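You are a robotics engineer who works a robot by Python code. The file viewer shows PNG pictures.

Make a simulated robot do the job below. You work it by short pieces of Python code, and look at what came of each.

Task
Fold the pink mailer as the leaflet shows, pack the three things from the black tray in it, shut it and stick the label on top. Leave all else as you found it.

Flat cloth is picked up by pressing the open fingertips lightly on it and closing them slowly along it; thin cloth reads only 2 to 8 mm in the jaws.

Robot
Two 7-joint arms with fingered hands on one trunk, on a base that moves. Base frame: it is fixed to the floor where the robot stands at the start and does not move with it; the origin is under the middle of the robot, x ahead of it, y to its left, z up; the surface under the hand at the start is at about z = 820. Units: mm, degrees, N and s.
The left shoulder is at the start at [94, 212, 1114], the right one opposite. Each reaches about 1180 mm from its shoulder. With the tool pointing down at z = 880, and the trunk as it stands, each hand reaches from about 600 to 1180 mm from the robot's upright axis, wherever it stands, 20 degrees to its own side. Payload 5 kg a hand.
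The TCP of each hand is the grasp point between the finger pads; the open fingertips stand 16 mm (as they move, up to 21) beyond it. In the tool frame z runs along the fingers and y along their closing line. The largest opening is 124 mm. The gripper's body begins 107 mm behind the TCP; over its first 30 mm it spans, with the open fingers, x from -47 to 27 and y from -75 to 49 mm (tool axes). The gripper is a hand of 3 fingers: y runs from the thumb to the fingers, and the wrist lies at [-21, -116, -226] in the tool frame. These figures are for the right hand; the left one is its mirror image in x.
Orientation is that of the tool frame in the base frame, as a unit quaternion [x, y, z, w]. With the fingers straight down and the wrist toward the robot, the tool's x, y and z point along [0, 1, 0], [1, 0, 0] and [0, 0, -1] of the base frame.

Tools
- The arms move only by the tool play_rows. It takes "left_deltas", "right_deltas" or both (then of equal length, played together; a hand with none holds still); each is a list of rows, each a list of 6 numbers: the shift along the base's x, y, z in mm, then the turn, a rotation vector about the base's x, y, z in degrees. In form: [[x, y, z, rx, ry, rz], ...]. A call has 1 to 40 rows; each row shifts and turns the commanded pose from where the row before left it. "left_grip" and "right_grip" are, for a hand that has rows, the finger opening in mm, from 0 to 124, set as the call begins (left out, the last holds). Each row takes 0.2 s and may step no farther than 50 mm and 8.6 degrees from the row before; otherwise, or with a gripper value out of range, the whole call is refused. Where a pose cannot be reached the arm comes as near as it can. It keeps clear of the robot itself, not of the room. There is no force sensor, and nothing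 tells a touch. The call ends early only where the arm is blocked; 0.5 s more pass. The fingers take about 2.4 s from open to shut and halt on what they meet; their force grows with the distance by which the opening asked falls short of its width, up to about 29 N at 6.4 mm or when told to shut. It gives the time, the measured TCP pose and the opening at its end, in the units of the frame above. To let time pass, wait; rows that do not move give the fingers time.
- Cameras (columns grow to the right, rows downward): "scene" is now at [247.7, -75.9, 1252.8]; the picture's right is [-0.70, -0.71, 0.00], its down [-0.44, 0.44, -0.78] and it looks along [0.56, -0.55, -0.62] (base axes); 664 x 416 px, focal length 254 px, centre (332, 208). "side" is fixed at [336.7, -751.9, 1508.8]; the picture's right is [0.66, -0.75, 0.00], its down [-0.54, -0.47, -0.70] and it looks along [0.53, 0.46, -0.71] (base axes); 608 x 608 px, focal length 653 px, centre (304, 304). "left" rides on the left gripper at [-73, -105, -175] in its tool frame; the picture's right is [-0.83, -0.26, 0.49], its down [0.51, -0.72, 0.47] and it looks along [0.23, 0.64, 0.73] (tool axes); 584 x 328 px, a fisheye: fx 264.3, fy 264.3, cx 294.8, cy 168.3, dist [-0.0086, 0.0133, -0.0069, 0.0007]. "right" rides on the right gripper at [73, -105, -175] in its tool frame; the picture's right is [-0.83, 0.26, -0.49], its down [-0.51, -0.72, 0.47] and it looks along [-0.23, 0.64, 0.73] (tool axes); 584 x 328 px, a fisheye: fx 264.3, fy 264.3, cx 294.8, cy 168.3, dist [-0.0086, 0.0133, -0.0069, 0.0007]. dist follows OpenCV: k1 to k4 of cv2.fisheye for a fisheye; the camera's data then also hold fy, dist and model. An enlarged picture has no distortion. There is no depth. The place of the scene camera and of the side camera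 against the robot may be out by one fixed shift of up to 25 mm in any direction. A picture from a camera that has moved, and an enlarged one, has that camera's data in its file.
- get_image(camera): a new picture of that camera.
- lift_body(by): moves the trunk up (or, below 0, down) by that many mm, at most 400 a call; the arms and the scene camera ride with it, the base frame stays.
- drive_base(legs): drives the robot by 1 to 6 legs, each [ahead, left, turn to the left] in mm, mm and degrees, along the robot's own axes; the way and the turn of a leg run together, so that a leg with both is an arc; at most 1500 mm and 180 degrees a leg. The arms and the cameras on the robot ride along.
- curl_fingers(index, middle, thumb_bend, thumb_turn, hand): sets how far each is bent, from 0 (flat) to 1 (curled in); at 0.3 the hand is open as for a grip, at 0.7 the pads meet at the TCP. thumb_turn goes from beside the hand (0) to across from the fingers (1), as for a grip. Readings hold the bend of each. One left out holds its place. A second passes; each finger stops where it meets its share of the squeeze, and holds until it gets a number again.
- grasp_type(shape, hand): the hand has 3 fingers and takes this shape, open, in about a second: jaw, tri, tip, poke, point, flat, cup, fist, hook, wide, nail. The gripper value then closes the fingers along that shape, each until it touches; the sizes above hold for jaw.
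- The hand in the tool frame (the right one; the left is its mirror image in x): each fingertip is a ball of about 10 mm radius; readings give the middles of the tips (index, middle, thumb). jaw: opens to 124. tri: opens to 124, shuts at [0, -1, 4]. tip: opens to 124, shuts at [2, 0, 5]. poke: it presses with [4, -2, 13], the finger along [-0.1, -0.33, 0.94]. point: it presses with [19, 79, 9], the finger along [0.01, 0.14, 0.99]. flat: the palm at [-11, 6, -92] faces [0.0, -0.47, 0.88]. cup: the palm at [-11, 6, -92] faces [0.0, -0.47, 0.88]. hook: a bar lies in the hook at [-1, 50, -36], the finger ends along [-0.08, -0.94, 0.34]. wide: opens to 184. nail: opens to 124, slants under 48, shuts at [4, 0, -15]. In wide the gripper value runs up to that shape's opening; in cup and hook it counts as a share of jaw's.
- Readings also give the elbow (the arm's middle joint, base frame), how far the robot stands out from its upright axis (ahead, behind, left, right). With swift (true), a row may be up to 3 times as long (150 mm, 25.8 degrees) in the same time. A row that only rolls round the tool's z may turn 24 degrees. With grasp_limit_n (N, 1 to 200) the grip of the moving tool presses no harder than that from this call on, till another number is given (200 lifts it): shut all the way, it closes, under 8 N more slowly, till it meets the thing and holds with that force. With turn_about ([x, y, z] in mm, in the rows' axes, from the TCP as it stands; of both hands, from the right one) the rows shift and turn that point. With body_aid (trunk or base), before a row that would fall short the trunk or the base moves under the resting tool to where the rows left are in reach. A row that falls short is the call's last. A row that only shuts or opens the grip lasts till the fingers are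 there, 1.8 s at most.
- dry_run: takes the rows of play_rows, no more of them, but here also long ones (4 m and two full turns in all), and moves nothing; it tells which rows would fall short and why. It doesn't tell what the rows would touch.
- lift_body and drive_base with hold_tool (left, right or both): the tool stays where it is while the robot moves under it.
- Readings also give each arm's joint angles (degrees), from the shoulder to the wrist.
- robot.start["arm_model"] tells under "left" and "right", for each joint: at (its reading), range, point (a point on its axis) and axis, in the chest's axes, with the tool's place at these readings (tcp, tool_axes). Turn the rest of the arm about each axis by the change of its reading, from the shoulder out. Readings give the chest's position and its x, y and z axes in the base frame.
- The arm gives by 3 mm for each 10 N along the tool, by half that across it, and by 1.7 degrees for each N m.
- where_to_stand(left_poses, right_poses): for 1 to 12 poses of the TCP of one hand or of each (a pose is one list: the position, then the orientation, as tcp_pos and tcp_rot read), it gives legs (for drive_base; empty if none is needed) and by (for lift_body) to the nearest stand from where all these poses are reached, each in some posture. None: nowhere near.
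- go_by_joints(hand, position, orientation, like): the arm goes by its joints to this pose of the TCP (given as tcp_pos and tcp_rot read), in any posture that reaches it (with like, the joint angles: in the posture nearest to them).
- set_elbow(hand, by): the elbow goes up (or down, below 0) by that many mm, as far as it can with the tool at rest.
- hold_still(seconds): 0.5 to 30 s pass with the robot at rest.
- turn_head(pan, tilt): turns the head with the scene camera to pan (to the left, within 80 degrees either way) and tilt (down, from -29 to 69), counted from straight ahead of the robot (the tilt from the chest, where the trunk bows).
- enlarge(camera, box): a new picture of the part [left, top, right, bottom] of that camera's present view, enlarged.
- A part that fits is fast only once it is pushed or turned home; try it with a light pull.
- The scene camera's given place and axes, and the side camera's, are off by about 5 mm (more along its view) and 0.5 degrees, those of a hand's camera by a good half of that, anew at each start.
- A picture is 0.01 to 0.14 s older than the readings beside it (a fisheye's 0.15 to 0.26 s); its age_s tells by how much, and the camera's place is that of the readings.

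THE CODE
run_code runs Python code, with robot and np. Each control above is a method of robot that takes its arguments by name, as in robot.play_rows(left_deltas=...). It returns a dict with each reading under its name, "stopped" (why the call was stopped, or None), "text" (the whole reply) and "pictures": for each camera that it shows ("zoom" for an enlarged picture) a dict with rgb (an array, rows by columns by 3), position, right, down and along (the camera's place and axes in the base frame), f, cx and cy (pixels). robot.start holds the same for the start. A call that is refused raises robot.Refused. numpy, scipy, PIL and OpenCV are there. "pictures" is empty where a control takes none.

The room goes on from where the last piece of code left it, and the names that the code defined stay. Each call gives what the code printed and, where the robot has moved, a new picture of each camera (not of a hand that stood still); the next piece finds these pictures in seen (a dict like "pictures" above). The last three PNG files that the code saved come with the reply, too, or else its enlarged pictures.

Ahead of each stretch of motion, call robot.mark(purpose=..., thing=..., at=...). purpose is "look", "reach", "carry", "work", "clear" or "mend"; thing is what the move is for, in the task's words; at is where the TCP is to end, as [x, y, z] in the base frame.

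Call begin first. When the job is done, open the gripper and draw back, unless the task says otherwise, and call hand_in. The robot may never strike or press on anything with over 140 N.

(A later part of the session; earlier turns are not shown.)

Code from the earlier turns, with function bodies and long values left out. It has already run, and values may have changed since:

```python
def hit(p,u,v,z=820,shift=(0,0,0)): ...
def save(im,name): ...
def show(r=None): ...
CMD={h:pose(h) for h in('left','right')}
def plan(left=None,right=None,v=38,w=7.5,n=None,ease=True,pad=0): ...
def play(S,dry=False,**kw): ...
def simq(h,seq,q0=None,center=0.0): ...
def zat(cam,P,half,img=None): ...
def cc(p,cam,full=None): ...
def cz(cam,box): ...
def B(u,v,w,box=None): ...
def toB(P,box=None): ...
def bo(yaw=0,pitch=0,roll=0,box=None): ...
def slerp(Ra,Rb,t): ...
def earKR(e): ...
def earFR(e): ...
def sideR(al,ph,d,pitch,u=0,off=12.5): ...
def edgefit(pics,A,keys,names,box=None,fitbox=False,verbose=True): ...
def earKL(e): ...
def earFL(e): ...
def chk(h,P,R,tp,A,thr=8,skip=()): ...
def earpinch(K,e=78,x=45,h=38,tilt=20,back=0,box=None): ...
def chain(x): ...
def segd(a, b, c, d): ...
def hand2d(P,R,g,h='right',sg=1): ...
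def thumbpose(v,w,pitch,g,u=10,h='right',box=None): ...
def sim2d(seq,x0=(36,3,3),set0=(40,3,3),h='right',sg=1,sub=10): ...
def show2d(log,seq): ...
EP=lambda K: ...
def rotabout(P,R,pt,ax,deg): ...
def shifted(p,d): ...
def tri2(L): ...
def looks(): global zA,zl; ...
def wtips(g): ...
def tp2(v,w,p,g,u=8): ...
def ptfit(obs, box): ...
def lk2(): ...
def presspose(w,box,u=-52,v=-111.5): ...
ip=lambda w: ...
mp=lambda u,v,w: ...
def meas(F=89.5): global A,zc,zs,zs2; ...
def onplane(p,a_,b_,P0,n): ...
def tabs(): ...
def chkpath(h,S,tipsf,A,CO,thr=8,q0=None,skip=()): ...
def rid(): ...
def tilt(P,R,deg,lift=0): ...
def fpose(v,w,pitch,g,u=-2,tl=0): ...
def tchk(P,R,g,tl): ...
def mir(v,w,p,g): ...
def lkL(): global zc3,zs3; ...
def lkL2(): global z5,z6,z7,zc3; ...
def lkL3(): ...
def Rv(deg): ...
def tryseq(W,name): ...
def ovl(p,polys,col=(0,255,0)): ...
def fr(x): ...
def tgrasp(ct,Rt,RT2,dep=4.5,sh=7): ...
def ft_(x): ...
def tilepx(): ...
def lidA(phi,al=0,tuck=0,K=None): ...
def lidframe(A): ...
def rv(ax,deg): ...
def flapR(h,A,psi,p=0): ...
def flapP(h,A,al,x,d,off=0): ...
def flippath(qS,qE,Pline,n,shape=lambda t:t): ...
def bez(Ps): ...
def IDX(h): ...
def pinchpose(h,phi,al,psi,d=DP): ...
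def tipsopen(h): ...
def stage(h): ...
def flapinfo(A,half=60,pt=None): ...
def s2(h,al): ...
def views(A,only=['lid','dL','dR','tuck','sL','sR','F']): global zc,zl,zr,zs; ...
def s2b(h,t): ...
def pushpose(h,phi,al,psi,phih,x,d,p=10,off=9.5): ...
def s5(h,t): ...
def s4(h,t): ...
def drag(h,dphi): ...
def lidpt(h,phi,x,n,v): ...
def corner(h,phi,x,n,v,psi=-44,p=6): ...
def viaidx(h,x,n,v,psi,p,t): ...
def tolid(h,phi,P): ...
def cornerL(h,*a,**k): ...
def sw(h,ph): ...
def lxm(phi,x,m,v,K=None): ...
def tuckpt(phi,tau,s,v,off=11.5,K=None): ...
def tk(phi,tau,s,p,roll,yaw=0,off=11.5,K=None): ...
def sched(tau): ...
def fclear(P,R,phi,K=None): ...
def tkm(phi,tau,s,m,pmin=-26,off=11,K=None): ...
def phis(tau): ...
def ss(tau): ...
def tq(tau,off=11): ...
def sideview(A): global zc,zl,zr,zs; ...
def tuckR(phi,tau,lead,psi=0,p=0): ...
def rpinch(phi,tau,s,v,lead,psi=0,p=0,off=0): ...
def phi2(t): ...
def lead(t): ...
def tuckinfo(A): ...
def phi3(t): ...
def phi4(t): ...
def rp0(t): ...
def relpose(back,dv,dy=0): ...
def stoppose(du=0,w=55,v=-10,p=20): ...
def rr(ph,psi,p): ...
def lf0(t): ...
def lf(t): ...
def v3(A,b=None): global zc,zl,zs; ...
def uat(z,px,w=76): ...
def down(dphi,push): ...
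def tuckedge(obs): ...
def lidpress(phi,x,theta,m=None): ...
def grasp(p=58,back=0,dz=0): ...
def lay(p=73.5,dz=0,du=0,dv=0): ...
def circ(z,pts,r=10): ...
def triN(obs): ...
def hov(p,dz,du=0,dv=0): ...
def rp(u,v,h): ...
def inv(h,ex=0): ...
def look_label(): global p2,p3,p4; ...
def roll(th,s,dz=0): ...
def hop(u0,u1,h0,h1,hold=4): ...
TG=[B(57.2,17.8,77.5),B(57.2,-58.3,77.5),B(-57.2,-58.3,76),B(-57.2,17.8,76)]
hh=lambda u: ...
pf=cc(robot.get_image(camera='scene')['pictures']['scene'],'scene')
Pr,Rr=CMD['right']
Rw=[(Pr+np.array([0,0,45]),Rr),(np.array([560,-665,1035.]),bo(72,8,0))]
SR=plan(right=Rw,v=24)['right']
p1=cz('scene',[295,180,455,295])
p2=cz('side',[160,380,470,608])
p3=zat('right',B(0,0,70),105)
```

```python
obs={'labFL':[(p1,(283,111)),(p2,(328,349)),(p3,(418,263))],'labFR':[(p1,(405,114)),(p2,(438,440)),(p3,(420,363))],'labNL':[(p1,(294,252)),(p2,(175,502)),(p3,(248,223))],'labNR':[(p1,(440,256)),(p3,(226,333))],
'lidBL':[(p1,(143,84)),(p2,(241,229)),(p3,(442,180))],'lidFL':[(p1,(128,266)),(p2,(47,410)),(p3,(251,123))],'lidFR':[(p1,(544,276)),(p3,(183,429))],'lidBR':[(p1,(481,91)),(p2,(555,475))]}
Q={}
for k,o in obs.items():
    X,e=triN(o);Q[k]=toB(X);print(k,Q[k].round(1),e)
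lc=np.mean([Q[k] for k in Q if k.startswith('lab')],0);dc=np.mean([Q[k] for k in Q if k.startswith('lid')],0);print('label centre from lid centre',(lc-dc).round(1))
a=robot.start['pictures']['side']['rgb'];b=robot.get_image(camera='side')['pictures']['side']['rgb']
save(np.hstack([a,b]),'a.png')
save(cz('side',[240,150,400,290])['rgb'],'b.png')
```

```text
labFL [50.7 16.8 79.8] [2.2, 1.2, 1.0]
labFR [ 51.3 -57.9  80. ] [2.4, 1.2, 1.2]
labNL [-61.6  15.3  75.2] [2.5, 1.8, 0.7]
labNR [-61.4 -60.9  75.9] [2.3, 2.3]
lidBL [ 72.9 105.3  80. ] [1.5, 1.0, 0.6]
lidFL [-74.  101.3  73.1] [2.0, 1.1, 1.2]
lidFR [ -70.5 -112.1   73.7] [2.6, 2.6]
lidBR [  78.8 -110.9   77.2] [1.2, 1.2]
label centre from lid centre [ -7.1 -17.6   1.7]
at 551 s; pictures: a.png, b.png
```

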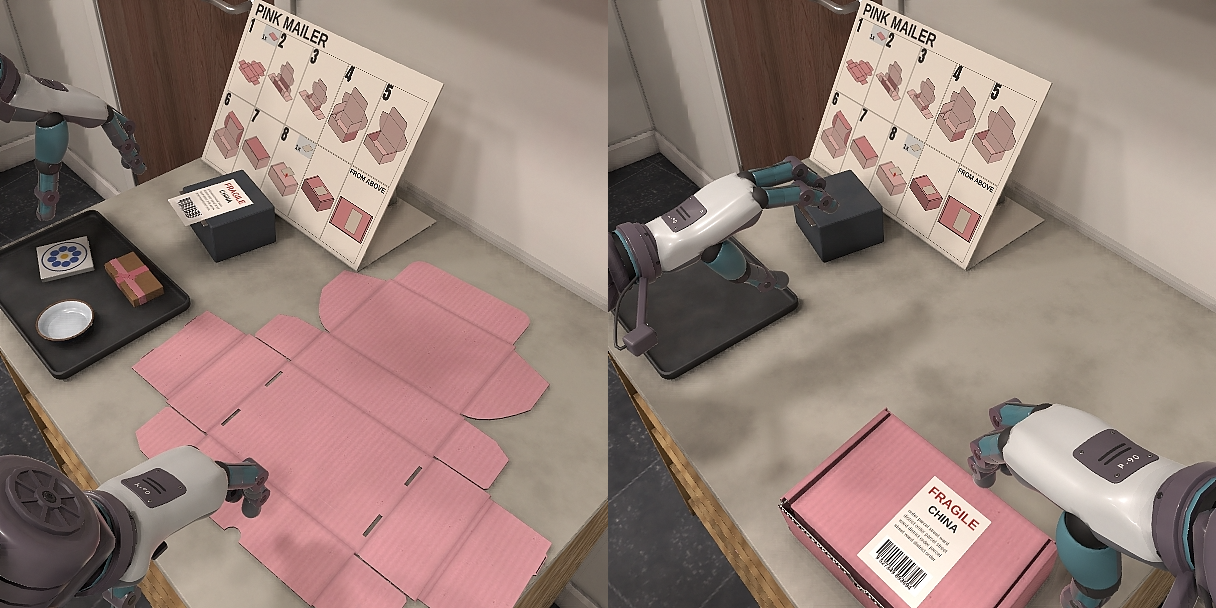

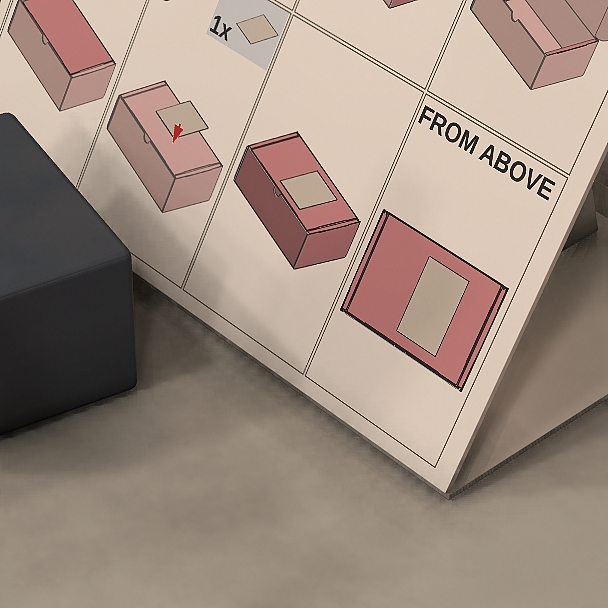

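Request:
hand_in()

```text
Handed in.
```

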